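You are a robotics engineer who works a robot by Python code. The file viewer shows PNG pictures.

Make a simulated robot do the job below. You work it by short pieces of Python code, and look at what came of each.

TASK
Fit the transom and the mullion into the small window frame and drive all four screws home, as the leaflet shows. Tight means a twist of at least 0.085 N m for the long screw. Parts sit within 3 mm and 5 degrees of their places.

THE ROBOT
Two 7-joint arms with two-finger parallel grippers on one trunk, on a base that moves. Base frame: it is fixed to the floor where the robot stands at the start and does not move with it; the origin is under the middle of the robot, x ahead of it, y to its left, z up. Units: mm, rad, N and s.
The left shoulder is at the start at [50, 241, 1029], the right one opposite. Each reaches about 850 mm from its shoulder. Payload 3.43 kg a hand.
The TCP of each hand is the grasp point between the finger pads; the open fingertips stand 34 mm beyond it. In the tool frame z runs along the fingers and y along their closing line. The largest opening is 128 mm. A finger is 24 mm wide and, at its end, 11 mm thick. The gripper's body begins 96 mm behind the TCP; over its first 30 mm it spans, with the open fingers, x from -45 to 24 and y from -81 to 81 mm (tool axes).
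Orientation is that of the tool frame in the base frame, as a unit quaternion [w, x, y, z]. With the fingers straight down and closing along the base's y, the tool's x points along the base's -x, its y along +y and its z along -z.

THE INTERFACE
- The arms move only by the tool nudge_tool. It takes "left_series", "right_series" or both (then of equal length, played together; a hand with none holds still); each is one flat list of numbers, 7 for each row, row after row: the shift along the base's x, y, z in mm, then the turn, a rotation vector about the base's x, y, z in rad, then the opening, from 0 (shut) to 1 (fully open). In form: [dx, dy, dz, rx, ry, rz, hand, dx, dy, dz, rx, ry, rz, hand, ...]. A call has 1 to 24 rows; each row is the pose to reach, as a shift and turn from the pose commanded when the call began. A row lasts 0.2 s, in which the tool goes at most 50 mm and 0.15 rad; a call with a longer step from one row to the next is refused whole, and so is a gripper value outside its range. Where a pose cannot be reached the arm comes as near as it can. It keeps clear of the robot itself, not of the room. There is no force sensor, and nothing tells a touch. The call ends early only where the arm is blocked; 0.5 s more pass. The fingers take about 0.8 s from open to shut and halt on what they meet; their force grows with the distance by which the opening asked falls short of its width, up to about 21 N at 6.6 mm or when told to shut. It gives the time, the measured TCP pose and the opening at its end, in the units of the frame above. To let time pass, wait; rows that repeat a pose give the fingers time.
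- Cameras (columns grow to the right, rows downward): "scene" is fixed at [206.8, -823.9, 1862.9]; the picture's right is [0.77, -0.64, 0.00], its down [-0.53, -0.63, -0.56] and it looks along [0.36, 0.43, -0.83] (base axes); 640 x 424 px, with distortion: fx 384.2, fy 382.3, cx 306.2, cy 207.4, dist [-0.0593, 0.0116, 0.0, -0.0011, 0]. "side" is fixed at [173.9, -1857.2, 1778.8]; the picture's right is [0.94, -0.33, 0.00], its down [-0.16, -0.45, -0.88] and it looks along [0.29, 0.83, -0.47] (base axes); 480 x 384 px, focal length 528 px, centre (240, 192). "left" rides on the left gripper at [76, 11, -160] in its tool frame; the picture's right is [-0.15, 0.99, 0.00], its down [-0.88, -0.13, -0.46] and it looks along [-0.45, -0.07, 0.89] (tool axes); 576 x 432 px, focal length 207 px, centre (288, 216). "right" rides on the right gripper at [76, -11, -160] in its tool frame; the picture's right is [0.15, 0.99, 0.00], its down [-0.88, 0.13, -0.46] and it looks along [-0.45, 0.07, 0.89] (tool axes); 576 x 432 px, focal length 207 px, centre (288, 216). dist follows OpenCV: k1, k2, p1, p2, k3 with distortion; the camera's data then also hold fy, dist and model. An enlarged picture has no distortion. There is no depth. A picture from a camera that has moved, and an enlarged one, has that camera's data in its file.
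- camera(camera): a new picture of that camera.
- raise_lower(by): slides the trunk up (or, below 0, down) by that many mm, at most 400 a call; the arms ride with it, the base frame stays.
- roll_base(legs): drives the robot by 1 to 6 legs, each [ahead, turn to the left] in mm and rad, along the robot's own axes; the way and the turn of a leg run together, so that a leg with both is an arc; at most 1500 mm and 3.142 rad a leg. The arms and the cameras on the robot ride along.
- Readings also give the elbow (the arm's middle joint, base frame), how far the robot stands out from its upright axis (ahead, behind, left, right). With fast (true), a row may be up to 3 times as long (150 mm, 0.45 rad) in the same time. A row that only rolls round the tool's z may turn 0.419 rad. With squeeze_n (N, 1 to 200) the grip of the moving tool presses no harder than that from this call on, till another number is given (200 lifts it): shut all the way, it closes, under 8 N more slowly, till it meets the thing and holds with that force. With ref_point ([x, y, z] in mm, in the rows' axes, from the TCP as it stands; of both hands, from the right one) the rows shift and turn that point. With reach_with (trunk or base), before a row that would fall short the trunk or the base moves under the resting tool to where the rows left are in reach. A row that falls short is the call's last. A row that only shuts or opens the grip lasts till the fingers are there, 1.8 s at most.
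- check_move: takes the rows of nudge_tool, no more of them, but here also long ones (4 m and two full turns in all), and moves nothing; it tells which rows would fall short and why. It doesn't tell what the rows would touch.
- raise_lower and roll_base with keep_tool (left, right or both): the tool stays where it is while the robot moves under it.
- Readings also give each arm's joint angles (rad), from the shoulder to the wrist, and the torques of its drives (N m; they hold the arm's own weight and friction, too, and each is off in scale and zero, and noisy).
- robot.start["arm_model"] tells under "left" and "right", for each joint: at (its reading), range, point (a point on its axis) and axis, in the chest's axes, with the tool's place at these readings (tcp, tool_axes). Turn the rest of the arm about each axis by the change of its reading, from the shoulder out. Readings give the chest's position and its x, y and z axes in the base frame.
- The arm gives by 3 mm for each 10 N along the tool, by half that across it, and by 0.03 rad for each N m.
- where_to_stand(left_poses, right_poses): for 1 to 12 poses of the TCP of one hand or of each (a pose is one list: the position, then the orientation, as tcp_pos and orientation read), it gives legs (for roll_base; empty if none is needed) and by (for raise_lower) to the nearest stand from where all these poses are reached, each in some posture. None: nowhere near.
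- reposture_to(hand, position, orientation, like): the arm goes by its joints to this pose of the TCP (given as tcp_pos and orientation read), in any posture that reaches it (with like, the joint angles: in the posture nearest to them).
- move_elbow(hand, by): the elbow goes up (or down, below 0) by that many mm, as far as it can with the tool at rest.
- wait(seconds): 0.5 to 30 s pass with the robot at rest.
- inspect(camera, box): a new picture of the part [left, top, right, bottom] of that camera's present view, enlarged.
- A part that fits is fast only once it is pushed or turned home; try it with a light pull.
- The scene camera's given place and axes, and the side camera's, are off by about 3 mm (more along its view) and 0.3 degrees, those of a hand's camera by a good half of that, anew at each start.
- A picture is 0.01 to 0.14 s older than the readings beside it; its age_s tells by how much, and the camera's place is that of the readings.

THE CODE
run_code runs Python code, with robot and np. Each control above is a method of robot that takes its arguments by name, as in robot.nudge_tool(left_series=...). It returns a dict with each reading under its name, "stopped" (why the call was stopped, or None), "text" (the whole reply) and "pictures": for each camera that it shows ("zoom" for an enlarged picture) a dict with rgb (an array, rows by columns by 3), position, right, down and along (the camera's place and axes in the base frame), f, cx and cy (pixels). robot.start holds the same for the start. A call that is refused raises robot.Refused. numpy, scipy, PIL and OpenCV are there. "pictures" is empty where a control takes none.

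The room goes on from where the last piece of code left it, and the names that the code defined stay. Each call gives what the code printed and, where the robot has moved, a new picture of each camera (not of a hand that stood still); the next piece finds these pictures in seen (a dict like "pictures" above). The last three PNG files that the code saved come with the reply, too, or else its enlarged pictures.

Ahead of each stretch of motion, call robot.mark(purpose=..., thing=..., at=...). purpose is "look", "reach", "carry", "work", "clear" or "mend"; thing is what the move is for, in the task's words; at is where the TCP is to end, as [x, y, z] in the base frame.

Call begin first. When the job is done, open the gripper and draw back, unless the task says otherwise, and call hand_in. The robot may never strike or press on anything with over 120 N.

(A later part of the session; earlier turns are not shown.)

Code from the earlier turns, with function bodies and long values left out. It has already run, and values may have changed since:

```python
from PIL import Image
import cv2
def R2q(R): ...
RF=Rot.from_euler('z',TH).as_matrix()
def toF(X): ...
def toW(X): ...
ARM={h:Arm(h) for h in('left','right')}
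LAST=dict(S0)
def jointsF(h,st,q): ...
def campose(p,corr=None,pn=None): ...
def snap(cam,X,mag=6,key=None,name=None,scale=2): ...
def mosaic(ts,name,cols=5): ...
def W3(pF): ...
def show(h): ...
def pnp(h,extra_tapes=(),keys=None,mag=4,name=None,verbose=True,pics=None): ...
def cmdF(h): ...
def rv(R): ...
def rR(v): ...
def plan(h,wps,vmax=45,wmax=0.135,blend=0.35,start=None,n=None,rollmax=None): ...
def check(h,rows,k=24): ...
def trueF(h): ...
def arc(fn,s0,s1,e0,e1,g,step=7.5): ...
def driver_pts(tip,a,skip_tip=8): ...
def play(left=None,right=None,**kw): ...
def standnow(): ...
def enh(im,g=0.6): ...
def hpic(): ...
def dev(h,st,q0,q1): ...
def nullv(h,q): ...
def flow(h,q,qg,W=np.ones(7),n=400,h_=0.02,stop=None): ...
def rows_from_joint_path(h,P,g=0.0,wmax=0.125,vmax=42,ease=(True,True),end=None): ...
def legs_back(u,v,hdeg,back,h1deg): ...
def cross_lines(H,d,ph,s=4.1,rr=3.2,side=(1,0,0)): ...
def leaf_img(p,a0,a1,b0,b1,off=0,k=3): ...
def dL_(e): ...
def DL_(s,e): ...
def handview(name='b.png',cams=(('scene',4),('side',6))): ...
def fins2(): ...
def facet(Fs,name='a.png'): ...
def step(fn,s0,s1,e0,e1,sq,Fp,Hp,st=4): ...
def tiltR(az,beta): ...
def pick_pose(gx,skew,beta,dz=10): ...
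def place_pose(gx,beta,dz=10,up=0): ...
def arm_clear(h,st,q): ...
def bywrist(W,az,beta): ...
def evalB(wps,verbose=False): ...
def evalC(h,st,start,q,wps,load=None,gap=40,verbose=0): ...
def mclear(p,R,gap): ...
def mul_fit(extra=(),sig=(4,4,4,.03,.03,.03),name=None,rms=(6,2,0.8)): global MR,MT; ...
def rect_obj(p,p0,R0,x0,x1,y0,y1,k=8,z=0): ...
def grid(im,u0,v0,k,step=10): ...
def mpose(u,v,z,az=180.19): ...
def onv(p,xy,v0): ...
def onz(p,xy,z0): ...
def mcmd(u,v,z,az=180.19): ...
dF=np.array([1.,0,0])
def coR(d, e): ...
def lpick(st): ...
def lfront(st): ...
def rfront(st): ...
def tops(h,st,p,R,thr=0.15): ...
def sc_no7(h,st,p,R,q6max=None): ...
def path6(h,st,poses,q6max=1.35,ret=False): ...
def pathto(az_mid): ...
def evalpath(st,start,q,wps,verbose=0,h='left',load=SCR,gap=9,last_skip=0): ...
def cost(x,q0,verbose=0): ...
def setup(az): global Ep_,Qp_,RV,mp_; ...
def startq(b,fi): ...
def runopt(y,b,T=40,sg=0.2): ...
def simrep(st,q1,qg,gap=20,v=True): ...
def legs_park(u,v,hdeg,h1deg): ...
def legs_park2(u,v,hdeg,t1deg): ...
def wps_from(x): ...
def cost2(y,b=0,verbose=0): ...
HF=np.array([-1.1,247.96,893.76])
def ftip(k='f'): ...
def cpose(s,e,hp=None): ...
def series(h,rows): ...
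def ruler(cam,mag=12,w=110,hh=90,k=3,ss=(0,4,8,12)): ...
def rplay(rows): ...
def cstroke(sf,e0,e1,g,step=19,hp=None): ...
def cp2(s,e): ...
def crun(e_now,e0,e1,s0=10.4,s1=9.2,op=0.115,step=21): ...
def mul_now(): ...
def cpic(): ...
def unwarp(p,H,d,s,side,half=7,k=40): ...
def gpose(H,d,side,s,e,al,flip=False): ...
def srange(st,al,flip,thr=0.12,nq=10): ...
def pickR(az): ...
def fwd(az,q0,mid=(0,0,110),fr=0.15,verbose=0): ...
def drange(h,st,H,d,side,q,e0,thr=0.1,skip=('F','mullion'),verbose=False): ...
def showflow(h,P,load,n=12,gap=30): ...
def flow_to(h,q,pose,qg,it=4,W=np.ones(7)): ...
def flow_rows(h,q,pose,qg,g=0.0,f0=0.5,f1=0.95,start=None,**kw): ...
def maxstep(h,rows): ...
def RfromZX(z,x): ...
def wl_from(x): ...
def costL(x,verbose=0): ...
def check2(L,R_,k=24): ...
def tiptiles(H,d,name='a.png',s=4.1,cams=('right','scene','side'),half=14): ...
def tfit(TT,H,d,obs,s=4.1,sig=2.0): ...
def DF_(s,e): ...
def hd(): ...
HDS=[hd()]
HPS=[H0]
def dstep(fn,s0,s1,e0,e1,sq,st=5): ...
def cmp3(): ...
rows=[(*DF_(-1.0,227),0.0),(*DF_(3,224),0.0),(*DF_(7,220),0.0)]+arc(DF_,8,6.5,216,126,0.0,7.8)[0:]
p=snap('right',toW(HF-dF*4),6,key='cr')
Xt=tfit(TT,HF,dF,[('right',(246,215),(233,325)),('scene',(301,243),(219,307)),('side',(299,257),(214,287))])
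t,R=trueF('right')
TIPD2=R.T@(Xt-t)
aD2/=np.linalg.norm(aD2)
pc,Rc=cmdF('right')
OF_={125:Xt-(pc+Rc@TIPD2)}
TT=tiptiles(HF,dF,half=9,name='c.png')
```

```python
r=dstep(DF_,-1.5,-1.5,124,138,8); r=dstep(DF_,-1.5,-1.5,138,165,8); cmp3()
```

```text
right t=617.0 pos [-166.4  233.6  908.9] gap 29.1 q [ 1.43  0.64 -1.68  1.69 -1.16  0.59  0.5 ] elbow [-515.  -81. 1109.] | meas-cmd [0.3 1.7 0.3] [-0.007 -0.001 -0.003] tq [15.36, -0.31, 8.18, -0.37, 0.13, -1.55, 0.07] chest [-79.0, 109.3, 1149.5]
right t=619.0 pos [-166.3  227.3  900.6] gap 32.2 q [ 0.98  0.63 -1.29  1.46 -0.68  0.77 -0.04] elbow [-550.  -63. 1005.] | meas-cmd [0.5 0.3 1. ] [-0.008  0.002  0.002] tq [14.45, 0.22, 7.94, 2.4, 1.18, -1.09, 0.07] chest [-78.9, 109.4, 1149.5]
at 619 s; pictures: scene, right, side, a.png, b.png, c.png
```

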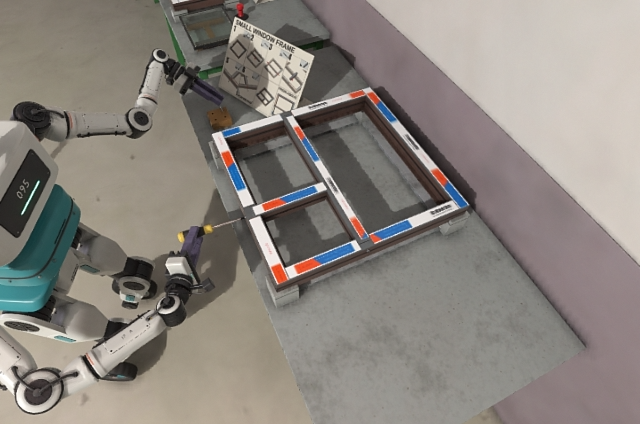

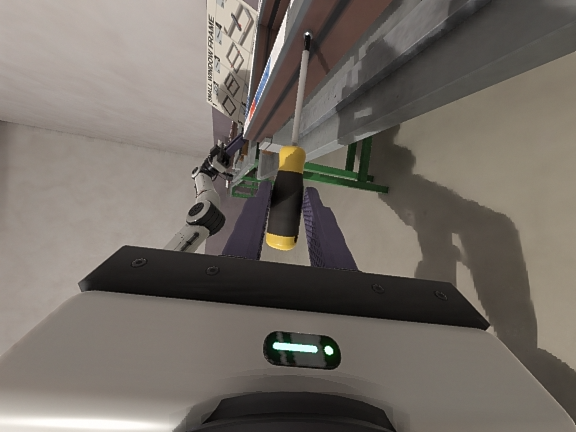

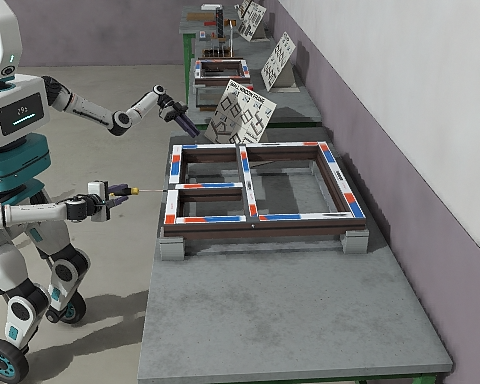

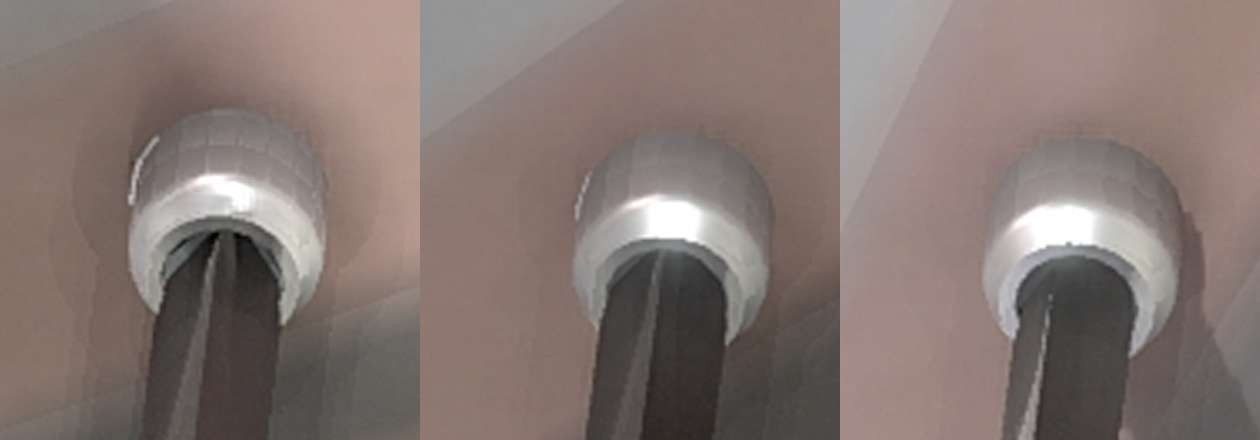

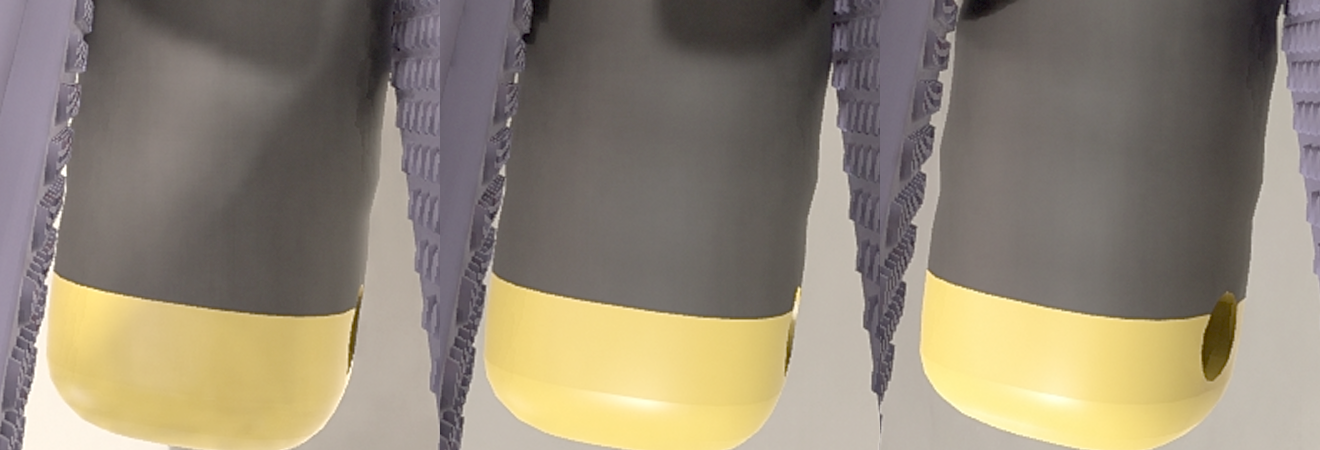

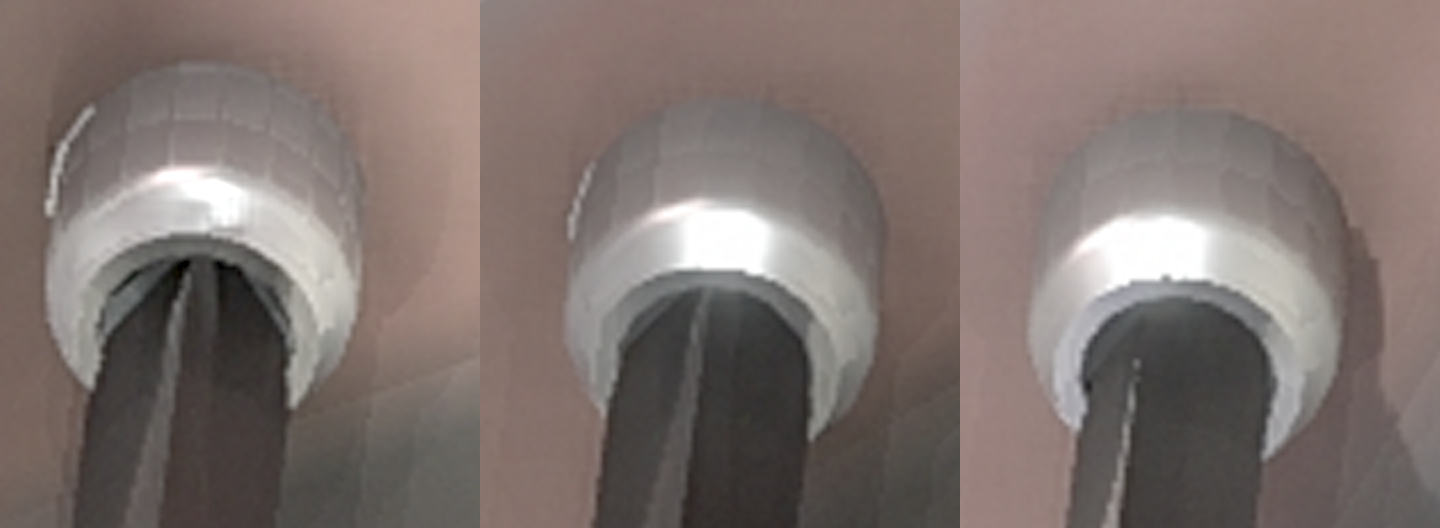

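```python
r=dstep(DF_,-1.5,-1.5,165,174,12,st=3); cmp3()
```

```text
right t=620.4 pos [-164.1  226.4  895.5] gap 32.9 q [ 0.87  0.58 -1.19  1.36 -0.56  0.86 -0.16] elbow [-552.  -48.  983.] | meas-cmd [ 2.7  0.1 -0.8] [-0.012  0.001  0.004] tq [14.49, 0.71, 7.25, 3.02, 1.39, -0.68, 0.1] chest [-78.8, 109.4, 1149.5]
at 620 s; pictures: scene, right, side, a.png, b.png, c.png
```

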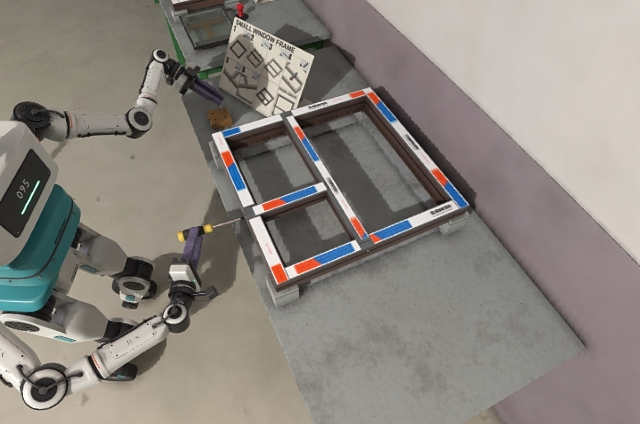

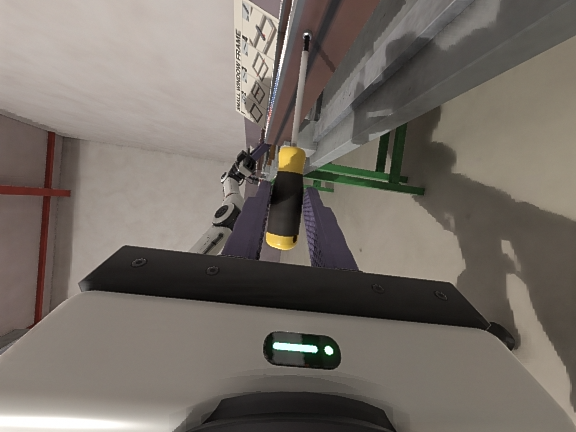

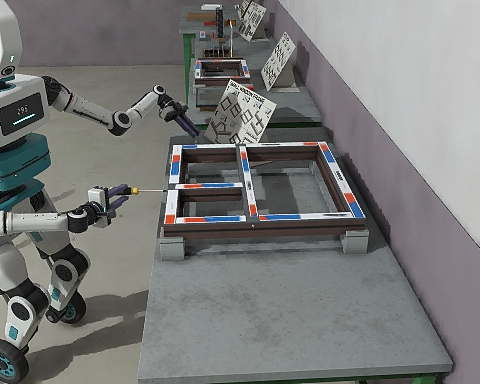

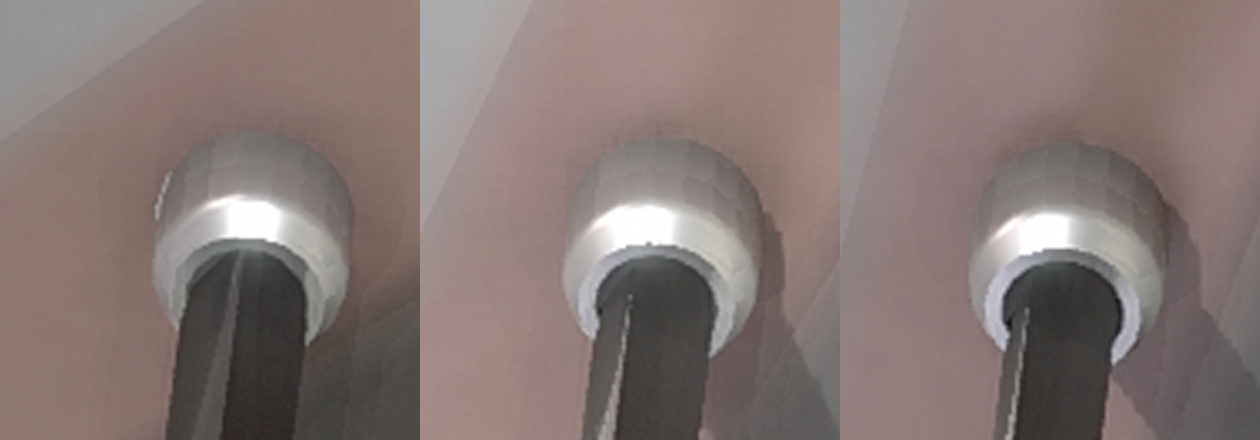

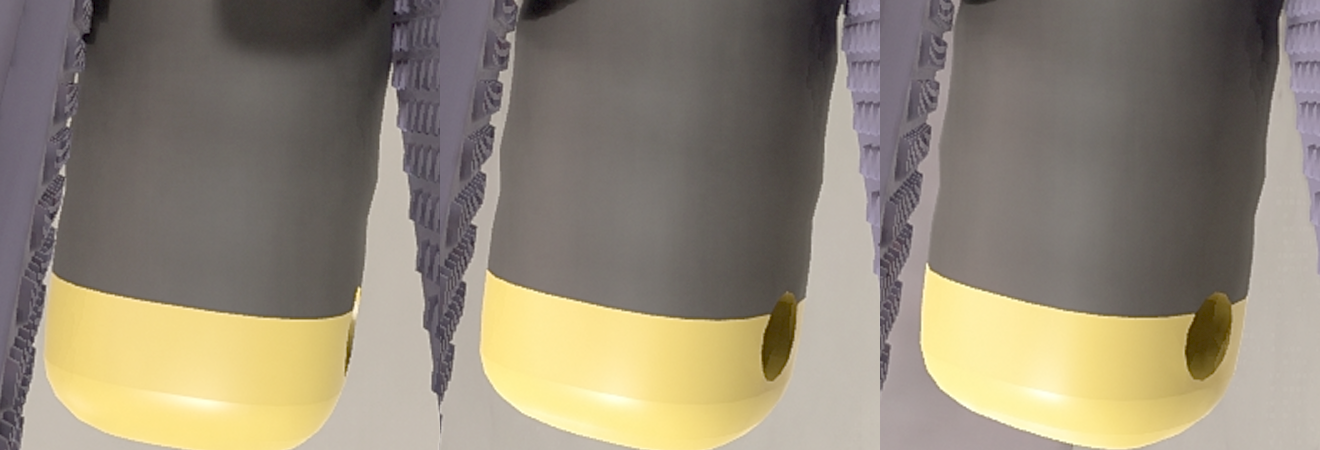

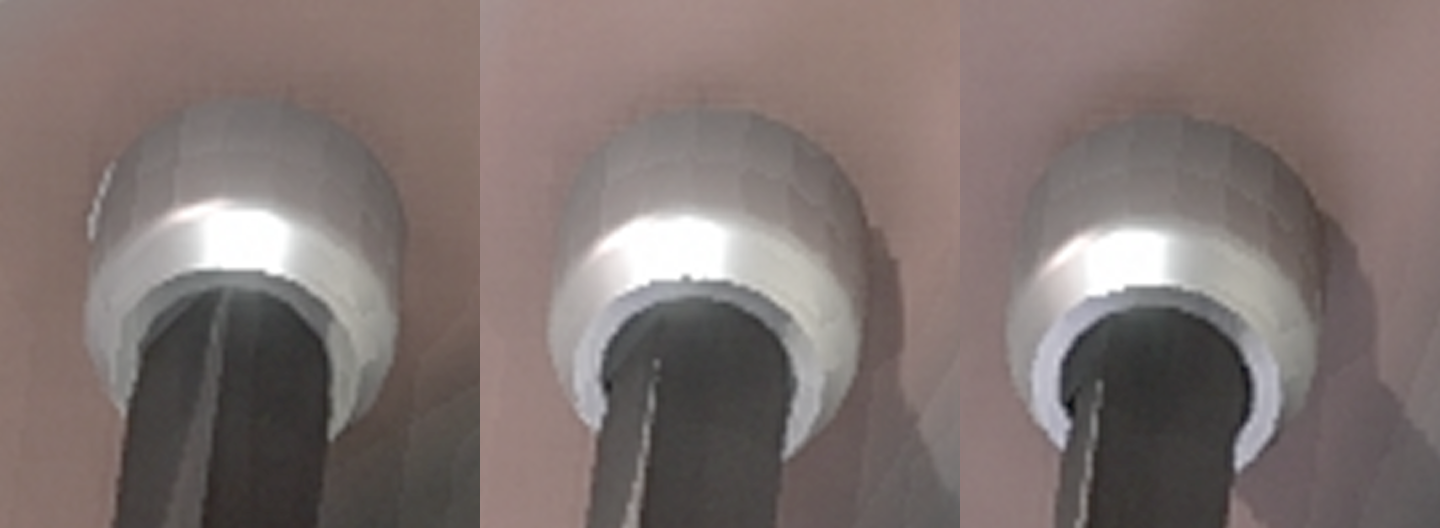

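```python
r=dstep(DF_,-1.0,0.2,174,198,12,st=6); cmp3()
```

```text
right t=622.4 pos [-166.4  228.2  888.2] gap 11.9 q [ 0.67  0.39 -1.02  1.06 -0.3   1.15 -0.33] elbow [-543.    9.  926.] | meas-cmd [2.1 0.9 0.9] [-0.002  0.006 -0.   ] tq [13.14, 0.02, 4.57, 4.34, 0.83, 0.34, -0.05] chest [-78.6, 109.0, 1150.0]
at 622 s; pictures: scene, right, side, a.png, b.png, c.png
```

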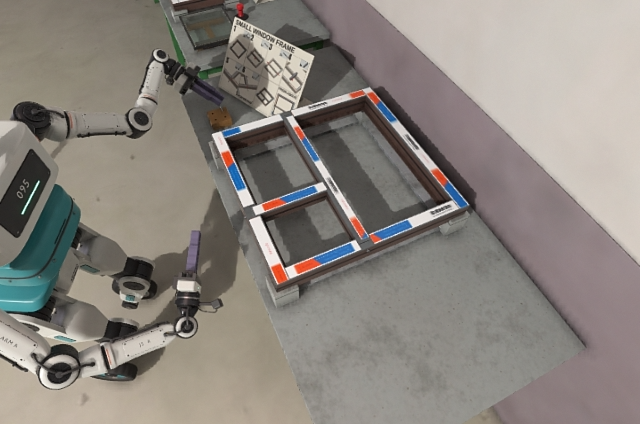

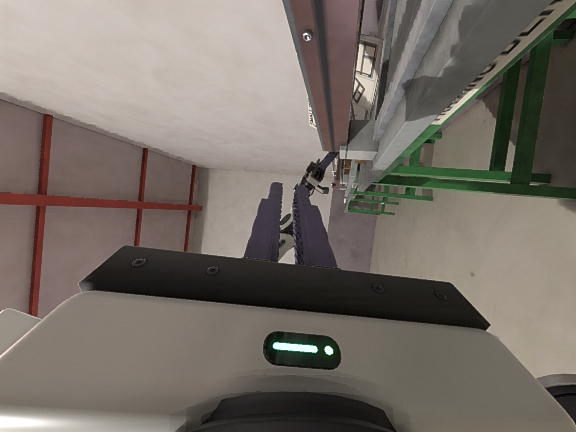

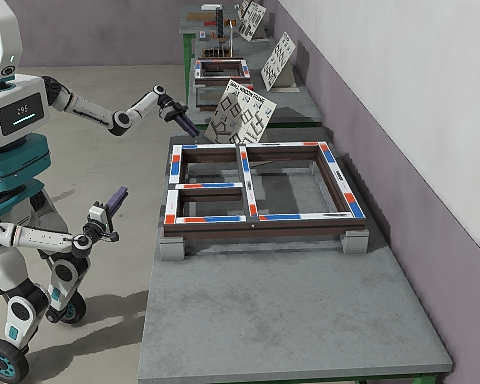

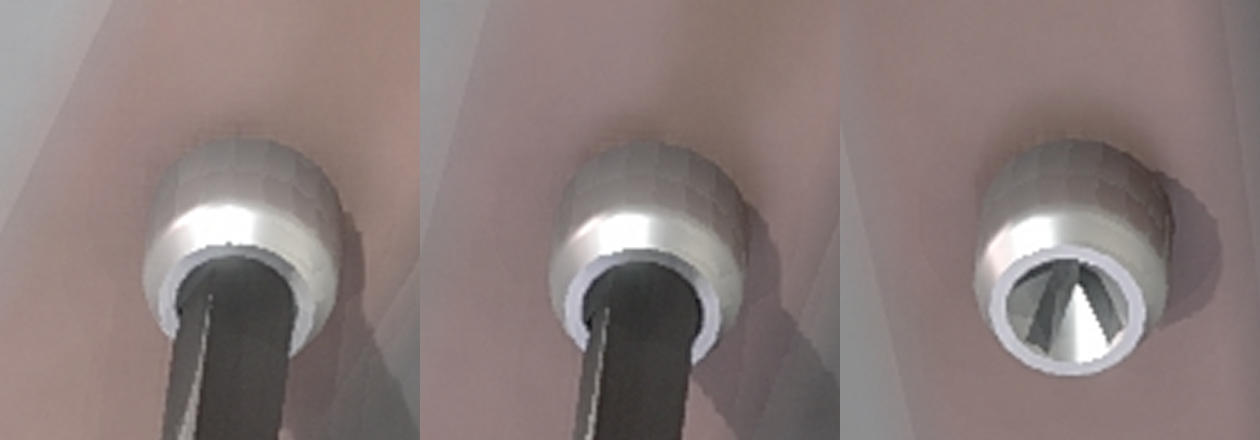

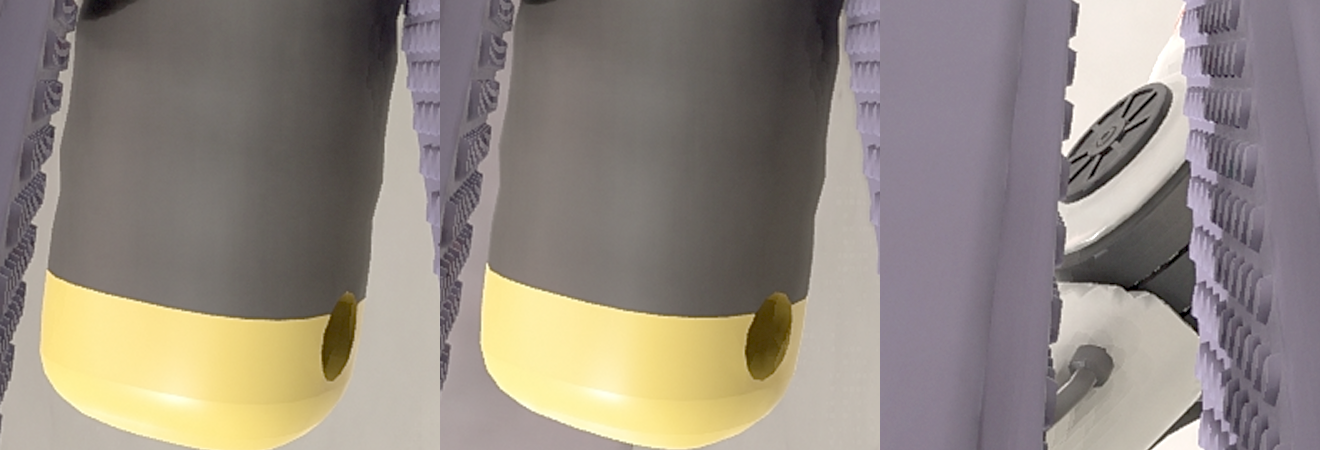

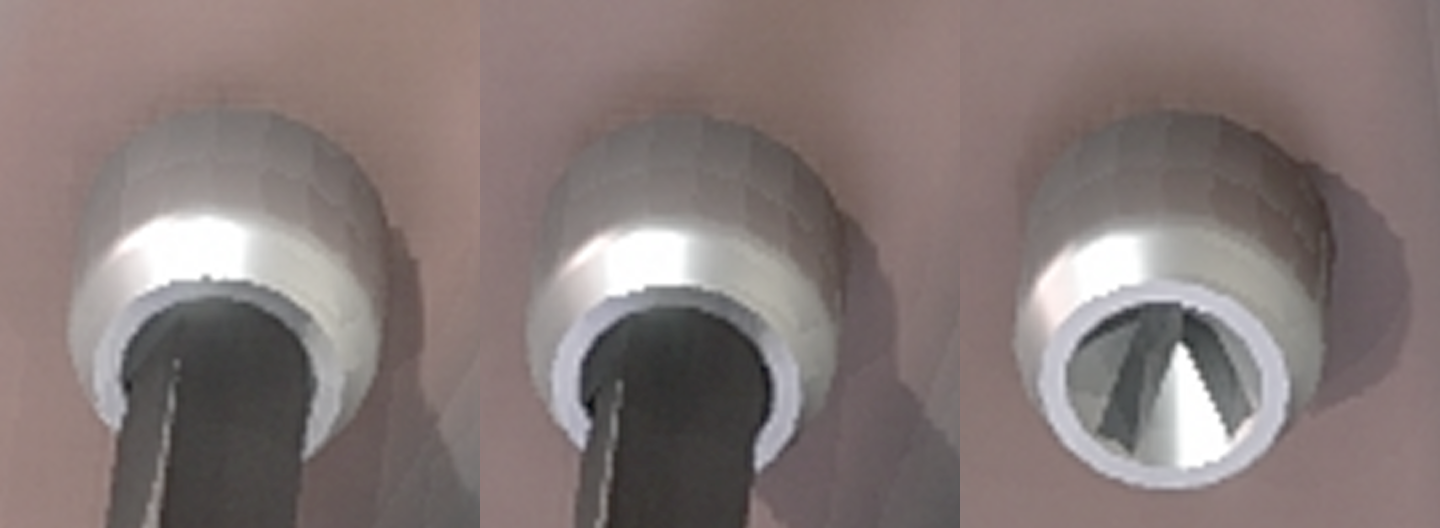

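```python
for c in('scene','side'):
    p=robot.camera(camera=c)['pictures'][c]
p=robot.inspect(camera='scene',box=[40,170,360,382])['pictures']['zoom']; Image.fromarray(np.asarray(p['rgb']).astype(np.uint8)).resize((1280,848),Image.BICUBIC).save('a.png')
p=robot.inspect(camera='side',box=[0,192,240,384])['pictures']['zoom']; Image.fromarray(np.asarray(p['rgb']).astype(np.uint8)).resize((960,768),Image.BICUBIC).save('b.png')
p=robot.camera(camera='right')['pictures']['right']; Image.fromarray(np.asarray(p['rgb']).astype(np.uint8)).resize((1152,864),Image.BICUBIC).save('c.png')
print(robot.camera(camera='left')['text'][:1500])
```

```text
taken
at 623 s; pictures: a.png, b.png, c.png
```

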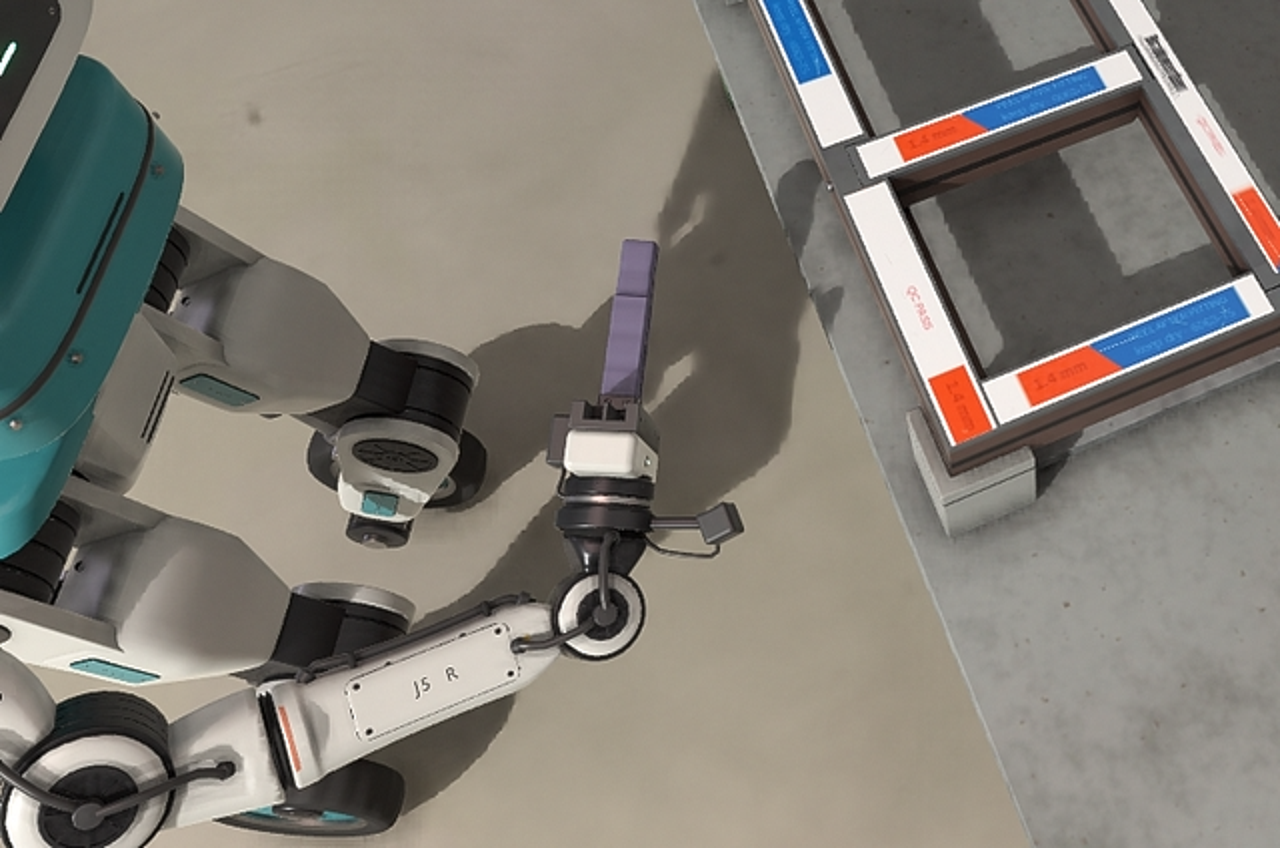

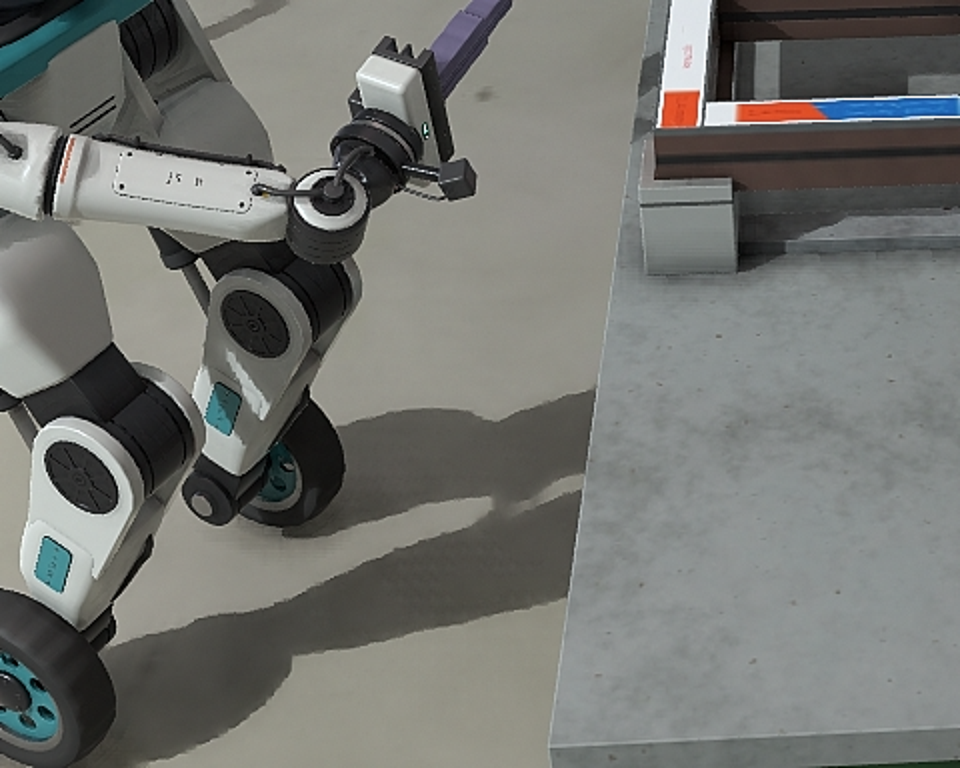

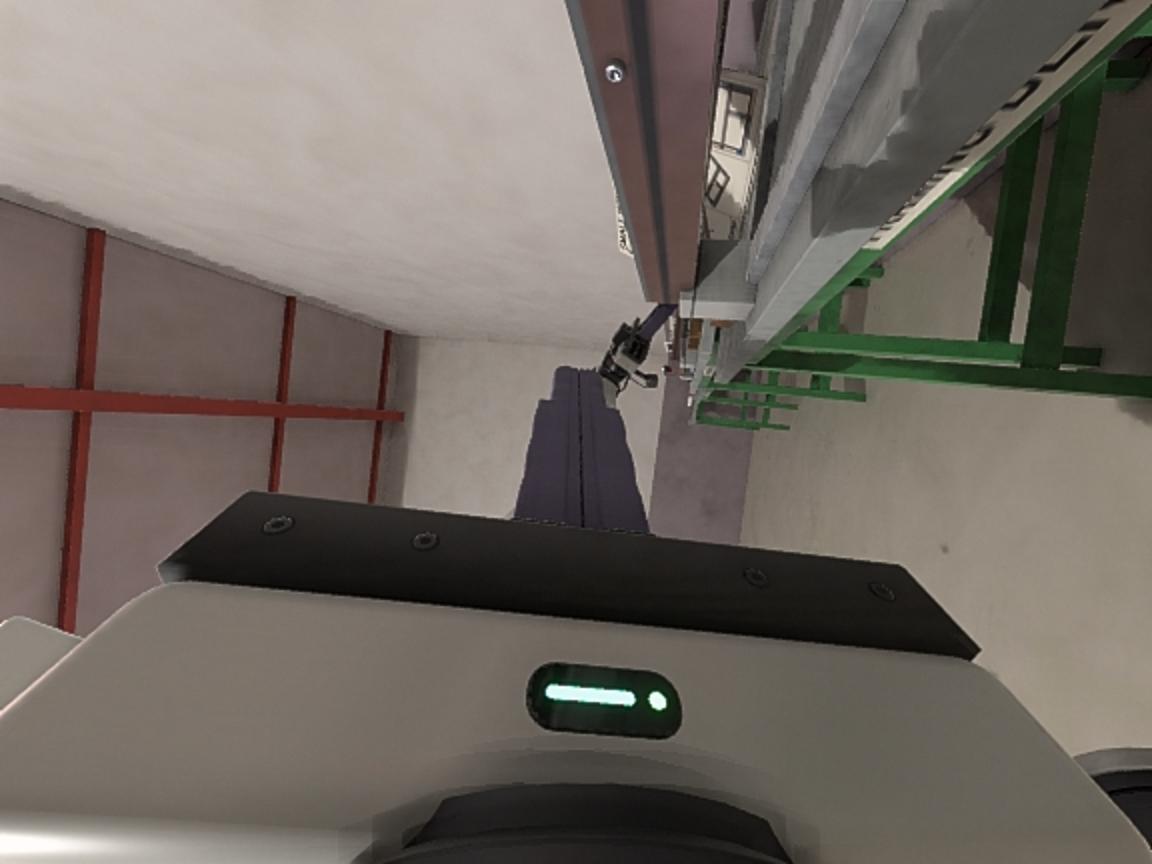

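```python
for c in('scene','side'):
    t,R=campose(snap(c,toW([0,0,0]),2)); print(c,toF(t).round(0))
p=robot.camera(camera='scene')['pictures']['scene']; Image.fromarray(np.asarray(p['rgb']).astype(np.uint8)).resize((1280,848),Image.BICUBIC).save('a.png')
p=robot.camera(camera='side')['pictures']['side']; Image.fromarray(np.asarray(p['rgb']).astype(np.uint8)).resize((960,768),Image.BICUBIC).save('b.png')
p=robot.camera(camera='left')['pictures']['left']; Image.fromarray(np.asarray(p['rgb']).astype(np.uint8)).resize((1152,864),Image.BICUBIC).save('c.png')
```

```text
scene [ -99. -404. 1865.]
side [  148. -1407.  1776.]
at 623 s; pictures: a.png, b.png, c.png
```

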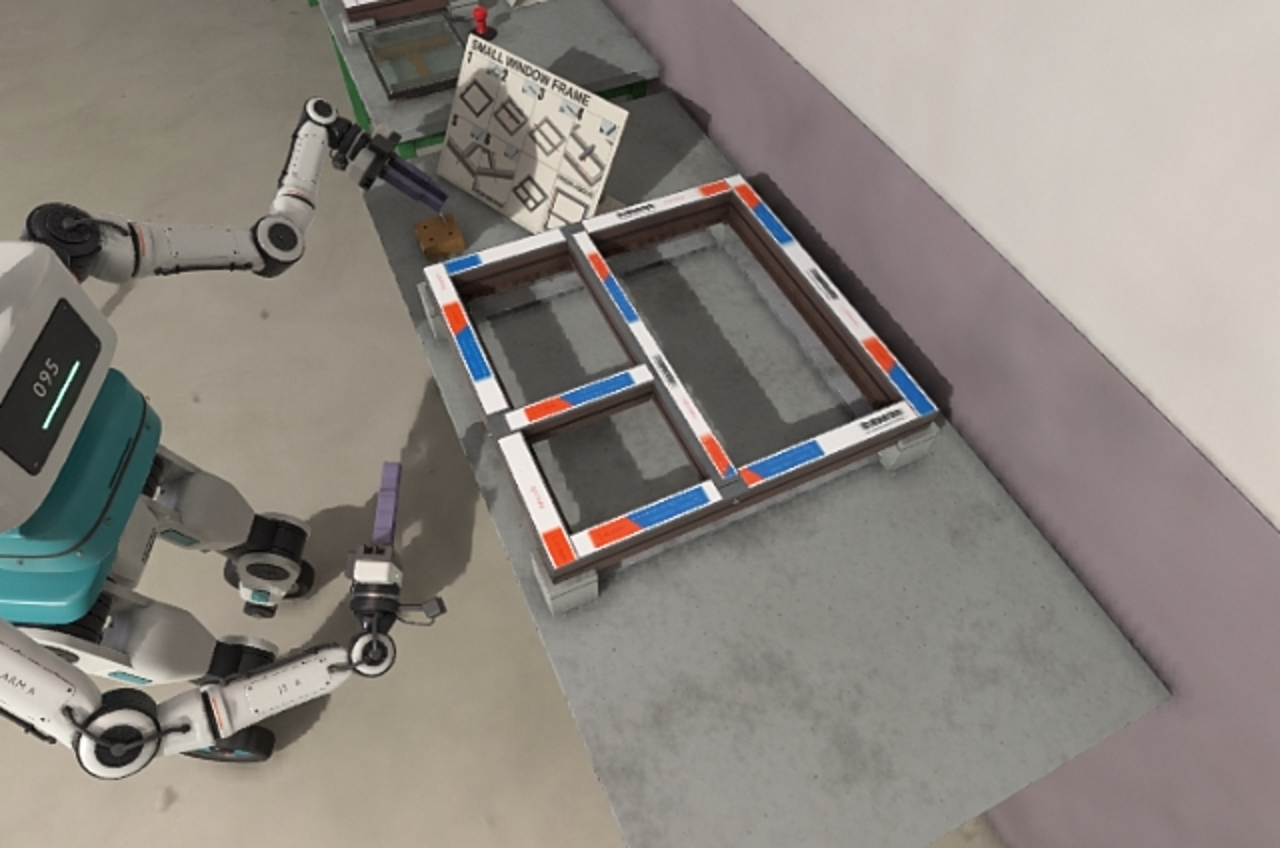

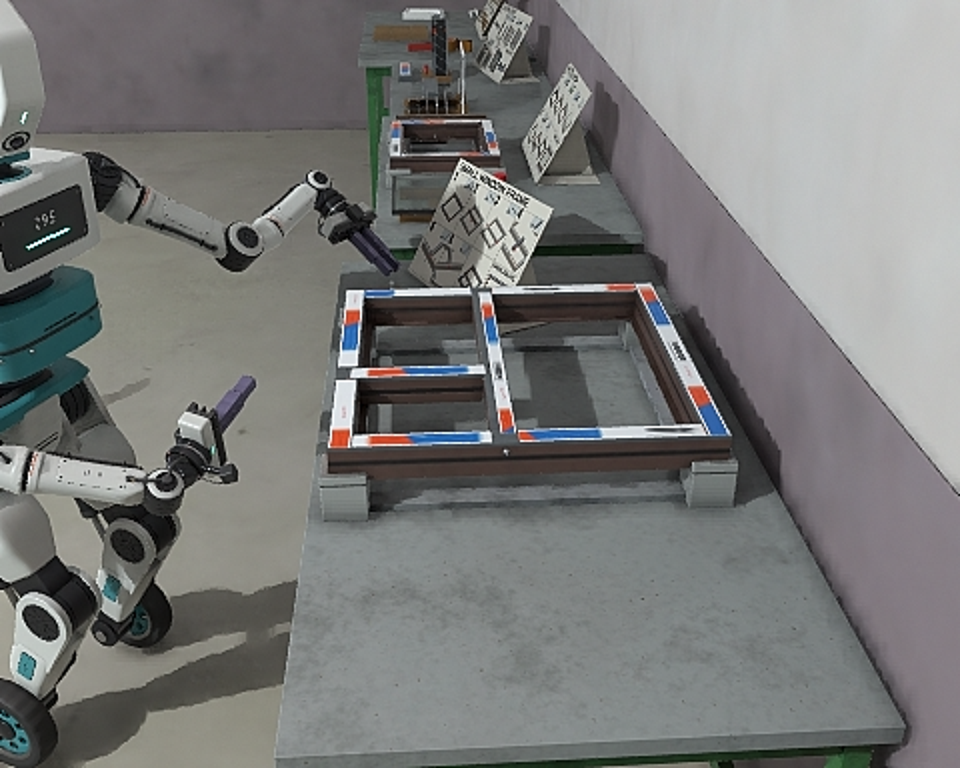

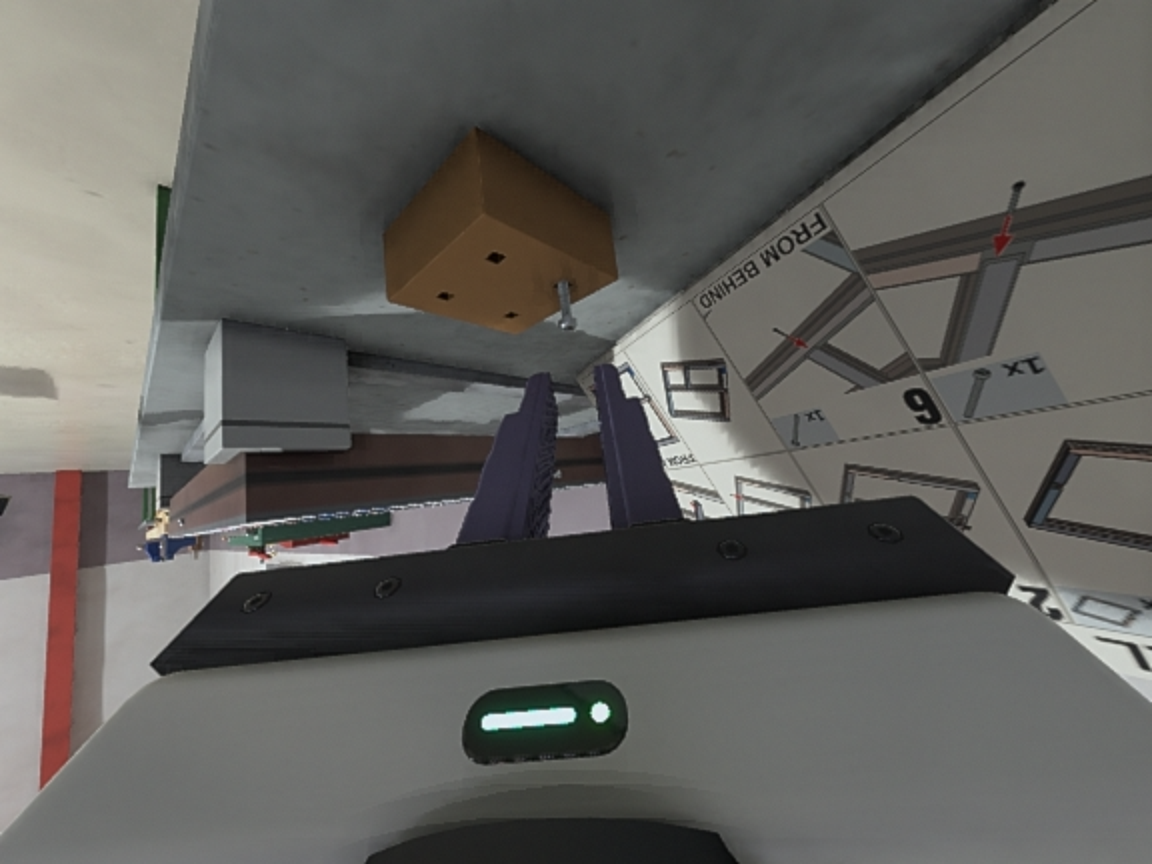

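```python
def wts(h,poses):
    r=robot.where_to_stand(**{h+'_poses':[list(W3(p))+list(R2q(RF@R)) for p,R in poses]}); print(r['text'][:400]); return r
for P,az,beta in [((-150,300,40),0,0),((-100,300,35),0,40),((200,300,35),0,50),((450,300,35),0,60)]:
    print(P,az,beta); wts('right',[(np.array(P,float),tiltR(az,beta))])
print({k:v for k,v in robot.start.items() if k not in('pictures','arm_model','text')})
print(robot.start['text'][:1500])
```

```text
(-150, 300, 40) 0 0
legs: None
by: None
(-100, 300, 35) 0 40
legs: None
by: None
(200, 300, 35) 0 50
legs: None
by: None
(450, 300, 35) 0 60
legs: None
by: None
{'stopped': None, 't': 0.0, 'left_tcp_pos': [353.3, 115.1, 1172.7], 'left_orientation': [0.0, 0.0, 1.0, -0.001], 'left_finger_gap': 127.9, 'left_joint angles': [2.532, 0.403, -1.674, 1.34, 2.414, -2.011, 1.087], 'left_joint torques': [9.86, -0.12, 3.81, -3.93, 0.21, -0.04, 0.12], 'left_elbow': [220.1, 344.3, 1267.0], 'right_tcp_pos': [268.1, -144.5, 1143.6], 'right_orientation': [0.0, 0.0, 1.0, 0.0], 'right_finger_gap': 128.0, 'right_joint angles': [-0.286, 2.56, 1.216, 1.74, -0.482, 1.829, -2.033], 'right_joint torques': [6.19, 1.25, 2.86, -5.24, 0.06, -0.1, -0.04], 'right_elbow': [132.6, -397.3, 1285.8], 'trunk travel left (down, up)': [-200.0, 201.0], 'robot x, y, heading': [-0.1, -0.6, -0.001], 'stands out': [400.0, 280.0, 410.0, 464.0], 'chest position': [0.6, -0.5, 1029.1], 'chest axes': [[1.0, 0.0, 0.0], [0.0, 1.0, 0.0], [0.0, 0.0, 1.0]]}
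t: 0.0
left_tcp_pos: [353.3, 115.1, 1172.7]
left_orientation: [0.0, 0.0, 1.0, -0.001]
left_finger_gap: 127.9
left_joint angles: [2.532, 0.403, -1.674, 1.34, 2.414, -2.011, 1.087]
left_joint torques: [9.86, -0.12, 3.81, -3.93, 0.21, -0.04, 0.12]
left_elbow: [220.1, 344.3, 1267.0]
right_tcp_pos: [268.1, -144.5, 1143.6]
right_orientation: [0.0, 0.0, 1.0, 0.0]
right_finger_gap: 128.0
right_joint angles: [-0.286, 2.56, 1.216, 1.74, -0.482, 1.829, -2.033]
right_joint torques: [6.19, 1.25, 2.86, -5.24, 0.06, -0.1, -0.04]
right_elbow: [132.6, -397.3, 1285.8]
trunk travel left (down, up): [-200.0, 201.0]
robot x, y, heading: [-0.1, -0.6, -0.001]
stands out: [400.0, 280.0, 410.0, 464.0]
chest position: [0.6, -0.5, 1029.1]
chest axes: [[1.0, 0.0, 0.0], [0.0, 1.0, 0.0], [0.0, 0.0, 1.0]]
at 623 s; pictures: scene, right, side
```

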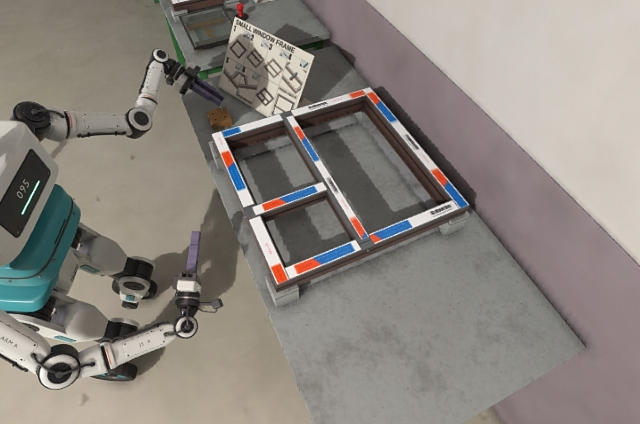

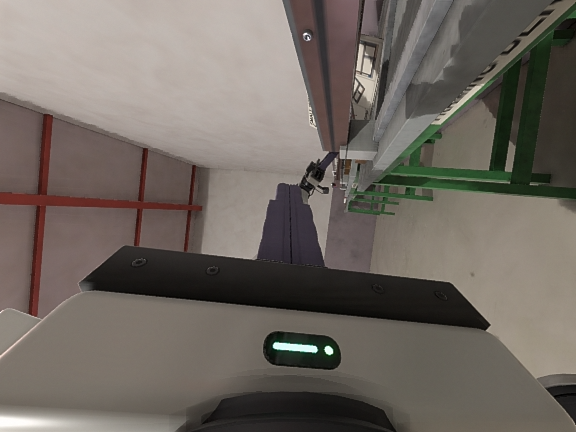

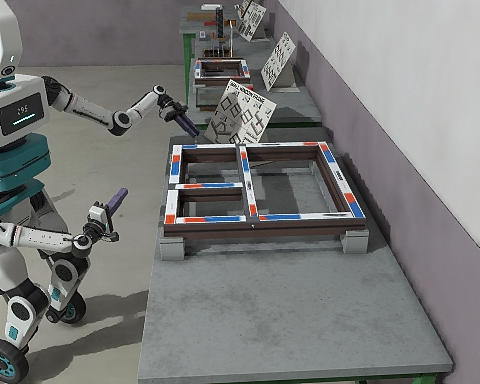

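```python
for z in(35,45,60,80,120,200):
    for az,beta in((0,0),(0,15),(90,0)):
        print(z,az,beta,end=' '); r=robot.where_to_stand(right_poses=[list(W3(np.array([-600,100.,z])))+list(R2q(RF@tiltR(az,beta)))]); print(r['text'].replace('\n',' ')[:200])
A=ARM['right']; q=np.array([0,0,0,0.03,0,0,0.]); print(A.fk(q)[0], jointsF('right',(0,0,0,829),q).round(0))
print(LAST.get('trunk travel left (down, up)'),LAST.get('stands out'))
```

```text
35 0 0 legs: None by: None
35 0 15 legs: None by: None
35 90 0 legs: None by: None
45 0 0 legs: [[0.0, 0.785], [106.1, 0.0], [0.0, -0.785]] by: -300.0
45 0 15 legs: None by: None
45 90 0 legs: None by: None
60 0 0 legs: [[0.0, 0.785], [106.1, 0.0], [0.0, -0.785]] by: -300.0
60 0 15 legs: [[-75.0, 0.0]] by: -300.0
60 90 0 legs: [[0.0, -1.571], [-75.0, 0.0], [0.0, 1.571]] by: -300.0
80 0 0 legs: [[0.0, 0.785], [106.1, 0.0], [0.0, -0.785]] by: -300.0
80 0 15 legs: [[-75.0, 0.0]] by: -300.0
80 90 0 legs: [[0.0, -1.571], [-75.0, 0.0], [0.0, 1.571]] by: -300.0
120 0 0 legs: [[0.0, 0.785], [106.1, 0.0], [0.0, -0.785]] by: -300.0
120 0 15 legs: [[-75.0, 0.0]] by: -300.0
120 90 0 legs: [[0.0, -1.571], [-75.0, 0.0], [0.0, 1.571]] by: -300.0
200 0 0 legs: [[0.0, -1.571], [-75.0, 0.0], [0.0, 1.571]] by: -300.0
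200 0 15 legs: [[-75.0, 0.0]] by: -300.0
200 90 0 legs: [[0.0, -1.571], [-75.0, 0.0], [0.0, 1.571]] by: -300.0
[  66.045 -241.019 -846.43 ] [[  50. -177.  829.]
 [  50. -241.  829.]
 [  50. -241.  736.]
 [  70. -241.  519.]
 [  53. -241.  422.]
 [  59. -241.  218.]
 [  61. -241.  163.]]
[-321.0, 80.0] [589.0, 280.0, 767.0, 417.0]
at 623 s; pictures: scene, side
```

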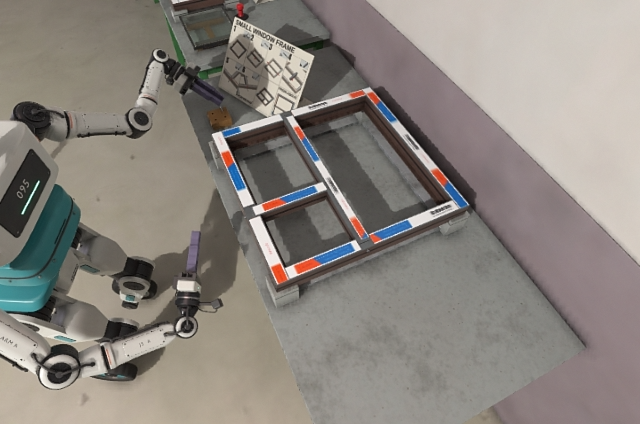

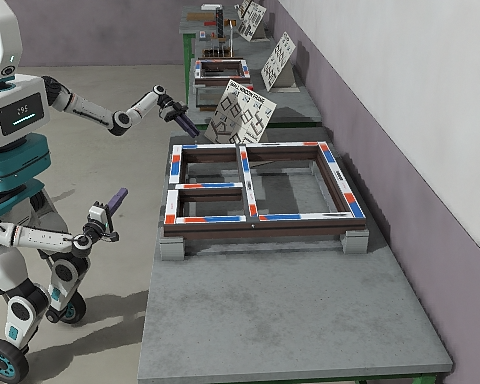

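```python
S1=standnow(); pR,RR=cmdF('right'); qR=np.array(LAST['right_joint angles']); print(S1,pR.round(0),RR.round(2))
for P,az,beta in [((-170,200,640),25,50),((-170,200,620),30,40),((-190,180,600),30,35),((-200,200,660),35,45)]:
    R=tiltR(az,beta); P=np.array(P,float)
    m,q,B,cl=evalpath(S1,(pR,RR),qR,[(pR+[-50,-10,-60],rR(0.3*rv(R@RR.T))@RR),(P,R)],h='right',load=None,gap=60); print(P,az,beta,m,None if q is None else q.round(2),len(B),cl,'cam',(P+R@[76,-11,-160]).round(0))
```

```text
(np.float64(-619.2160012296245), np.float64(421.4174245206055), np.float64(-25.253220218327563), 1150.0) [-168.  227.  887.] [[ 0.91 -0.01  0.42]
 [-0.4   0.31  0.86]
 [-0.14 -0.95  0.28]]
[-170.  200.  640.] 25 50 0.29 [ 0.6   0.46 -1.33  1.36 -2.57  0.32  0.22] 16 ((110.5, 'table'), (113, 'body')) cam [-241.  179.  801.]
[-170.  200.  620.] 30 40 0.57 [ 0.89  0.4  -1.7   1.26 -2.29  0.34  0.24] 16 ((110.1, 'table'), (113, 'body')) cam [-214.  187.  791.]
[-190.  180.  600.] 30 35 0.65 [ 0.91  0.42 -1.77  1.25 -2.21  0.38  0.19] 16 ((110.1, 'table'), (113, 'body')) cam [-221.  175.  775.]
[-200.  200.  660.] 35 45 0.61 [ 0.83  0.57 -1.6   1.49 -2.25  0.34  0.06] 16 ((109.9, 'table'), (113, 'body')) cam [-255.  175.  827.]
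at 623 s; pictures: none, as the robot has not moved
```

```python
P=np.array([-185,190,610.]); R=tiltR(25,42)
rows=plan('right',[(pR+[-50,-10,-60],rR(0.3*rv(R@RR.T))@RR,0.2),(P,R,0.5)])
t_=check('right',rows)
if 'every row' in t_:
    robot.mark(purpose='mend',thing='screwdriver (look for it under the bench)',at=toW(P).round(0).tolist())
    r=play(right=rows,squeeze_n=200); show('right')
    p=robot.camera(camera='right')['pictures']['right']; Image.fromarray(enh(np.asarray(p['rgb']).astype(np.uint8))).resize((1152,864),Image.BICUBIC).save('a.png')
```

```text
check right every row is in reach
right t=627.0 pos [-183.2  189.4  610.6] gap 63.3 q [ 0.73  0.45 -1.52  1.31 -2.55  0.38  0.36] elbow [-555.   -3.  933.] | meas-cmd [ 1.8 -0.6  0.6] [-0.    -0.002 -0.002] tq [10.65, -0.02, 5.16, 3.66, -0.16, -0.74, -0.01] chest [-78.7, 109.0, 1149.7]
at 627 s; pictures: scene, right, side, a.png
```

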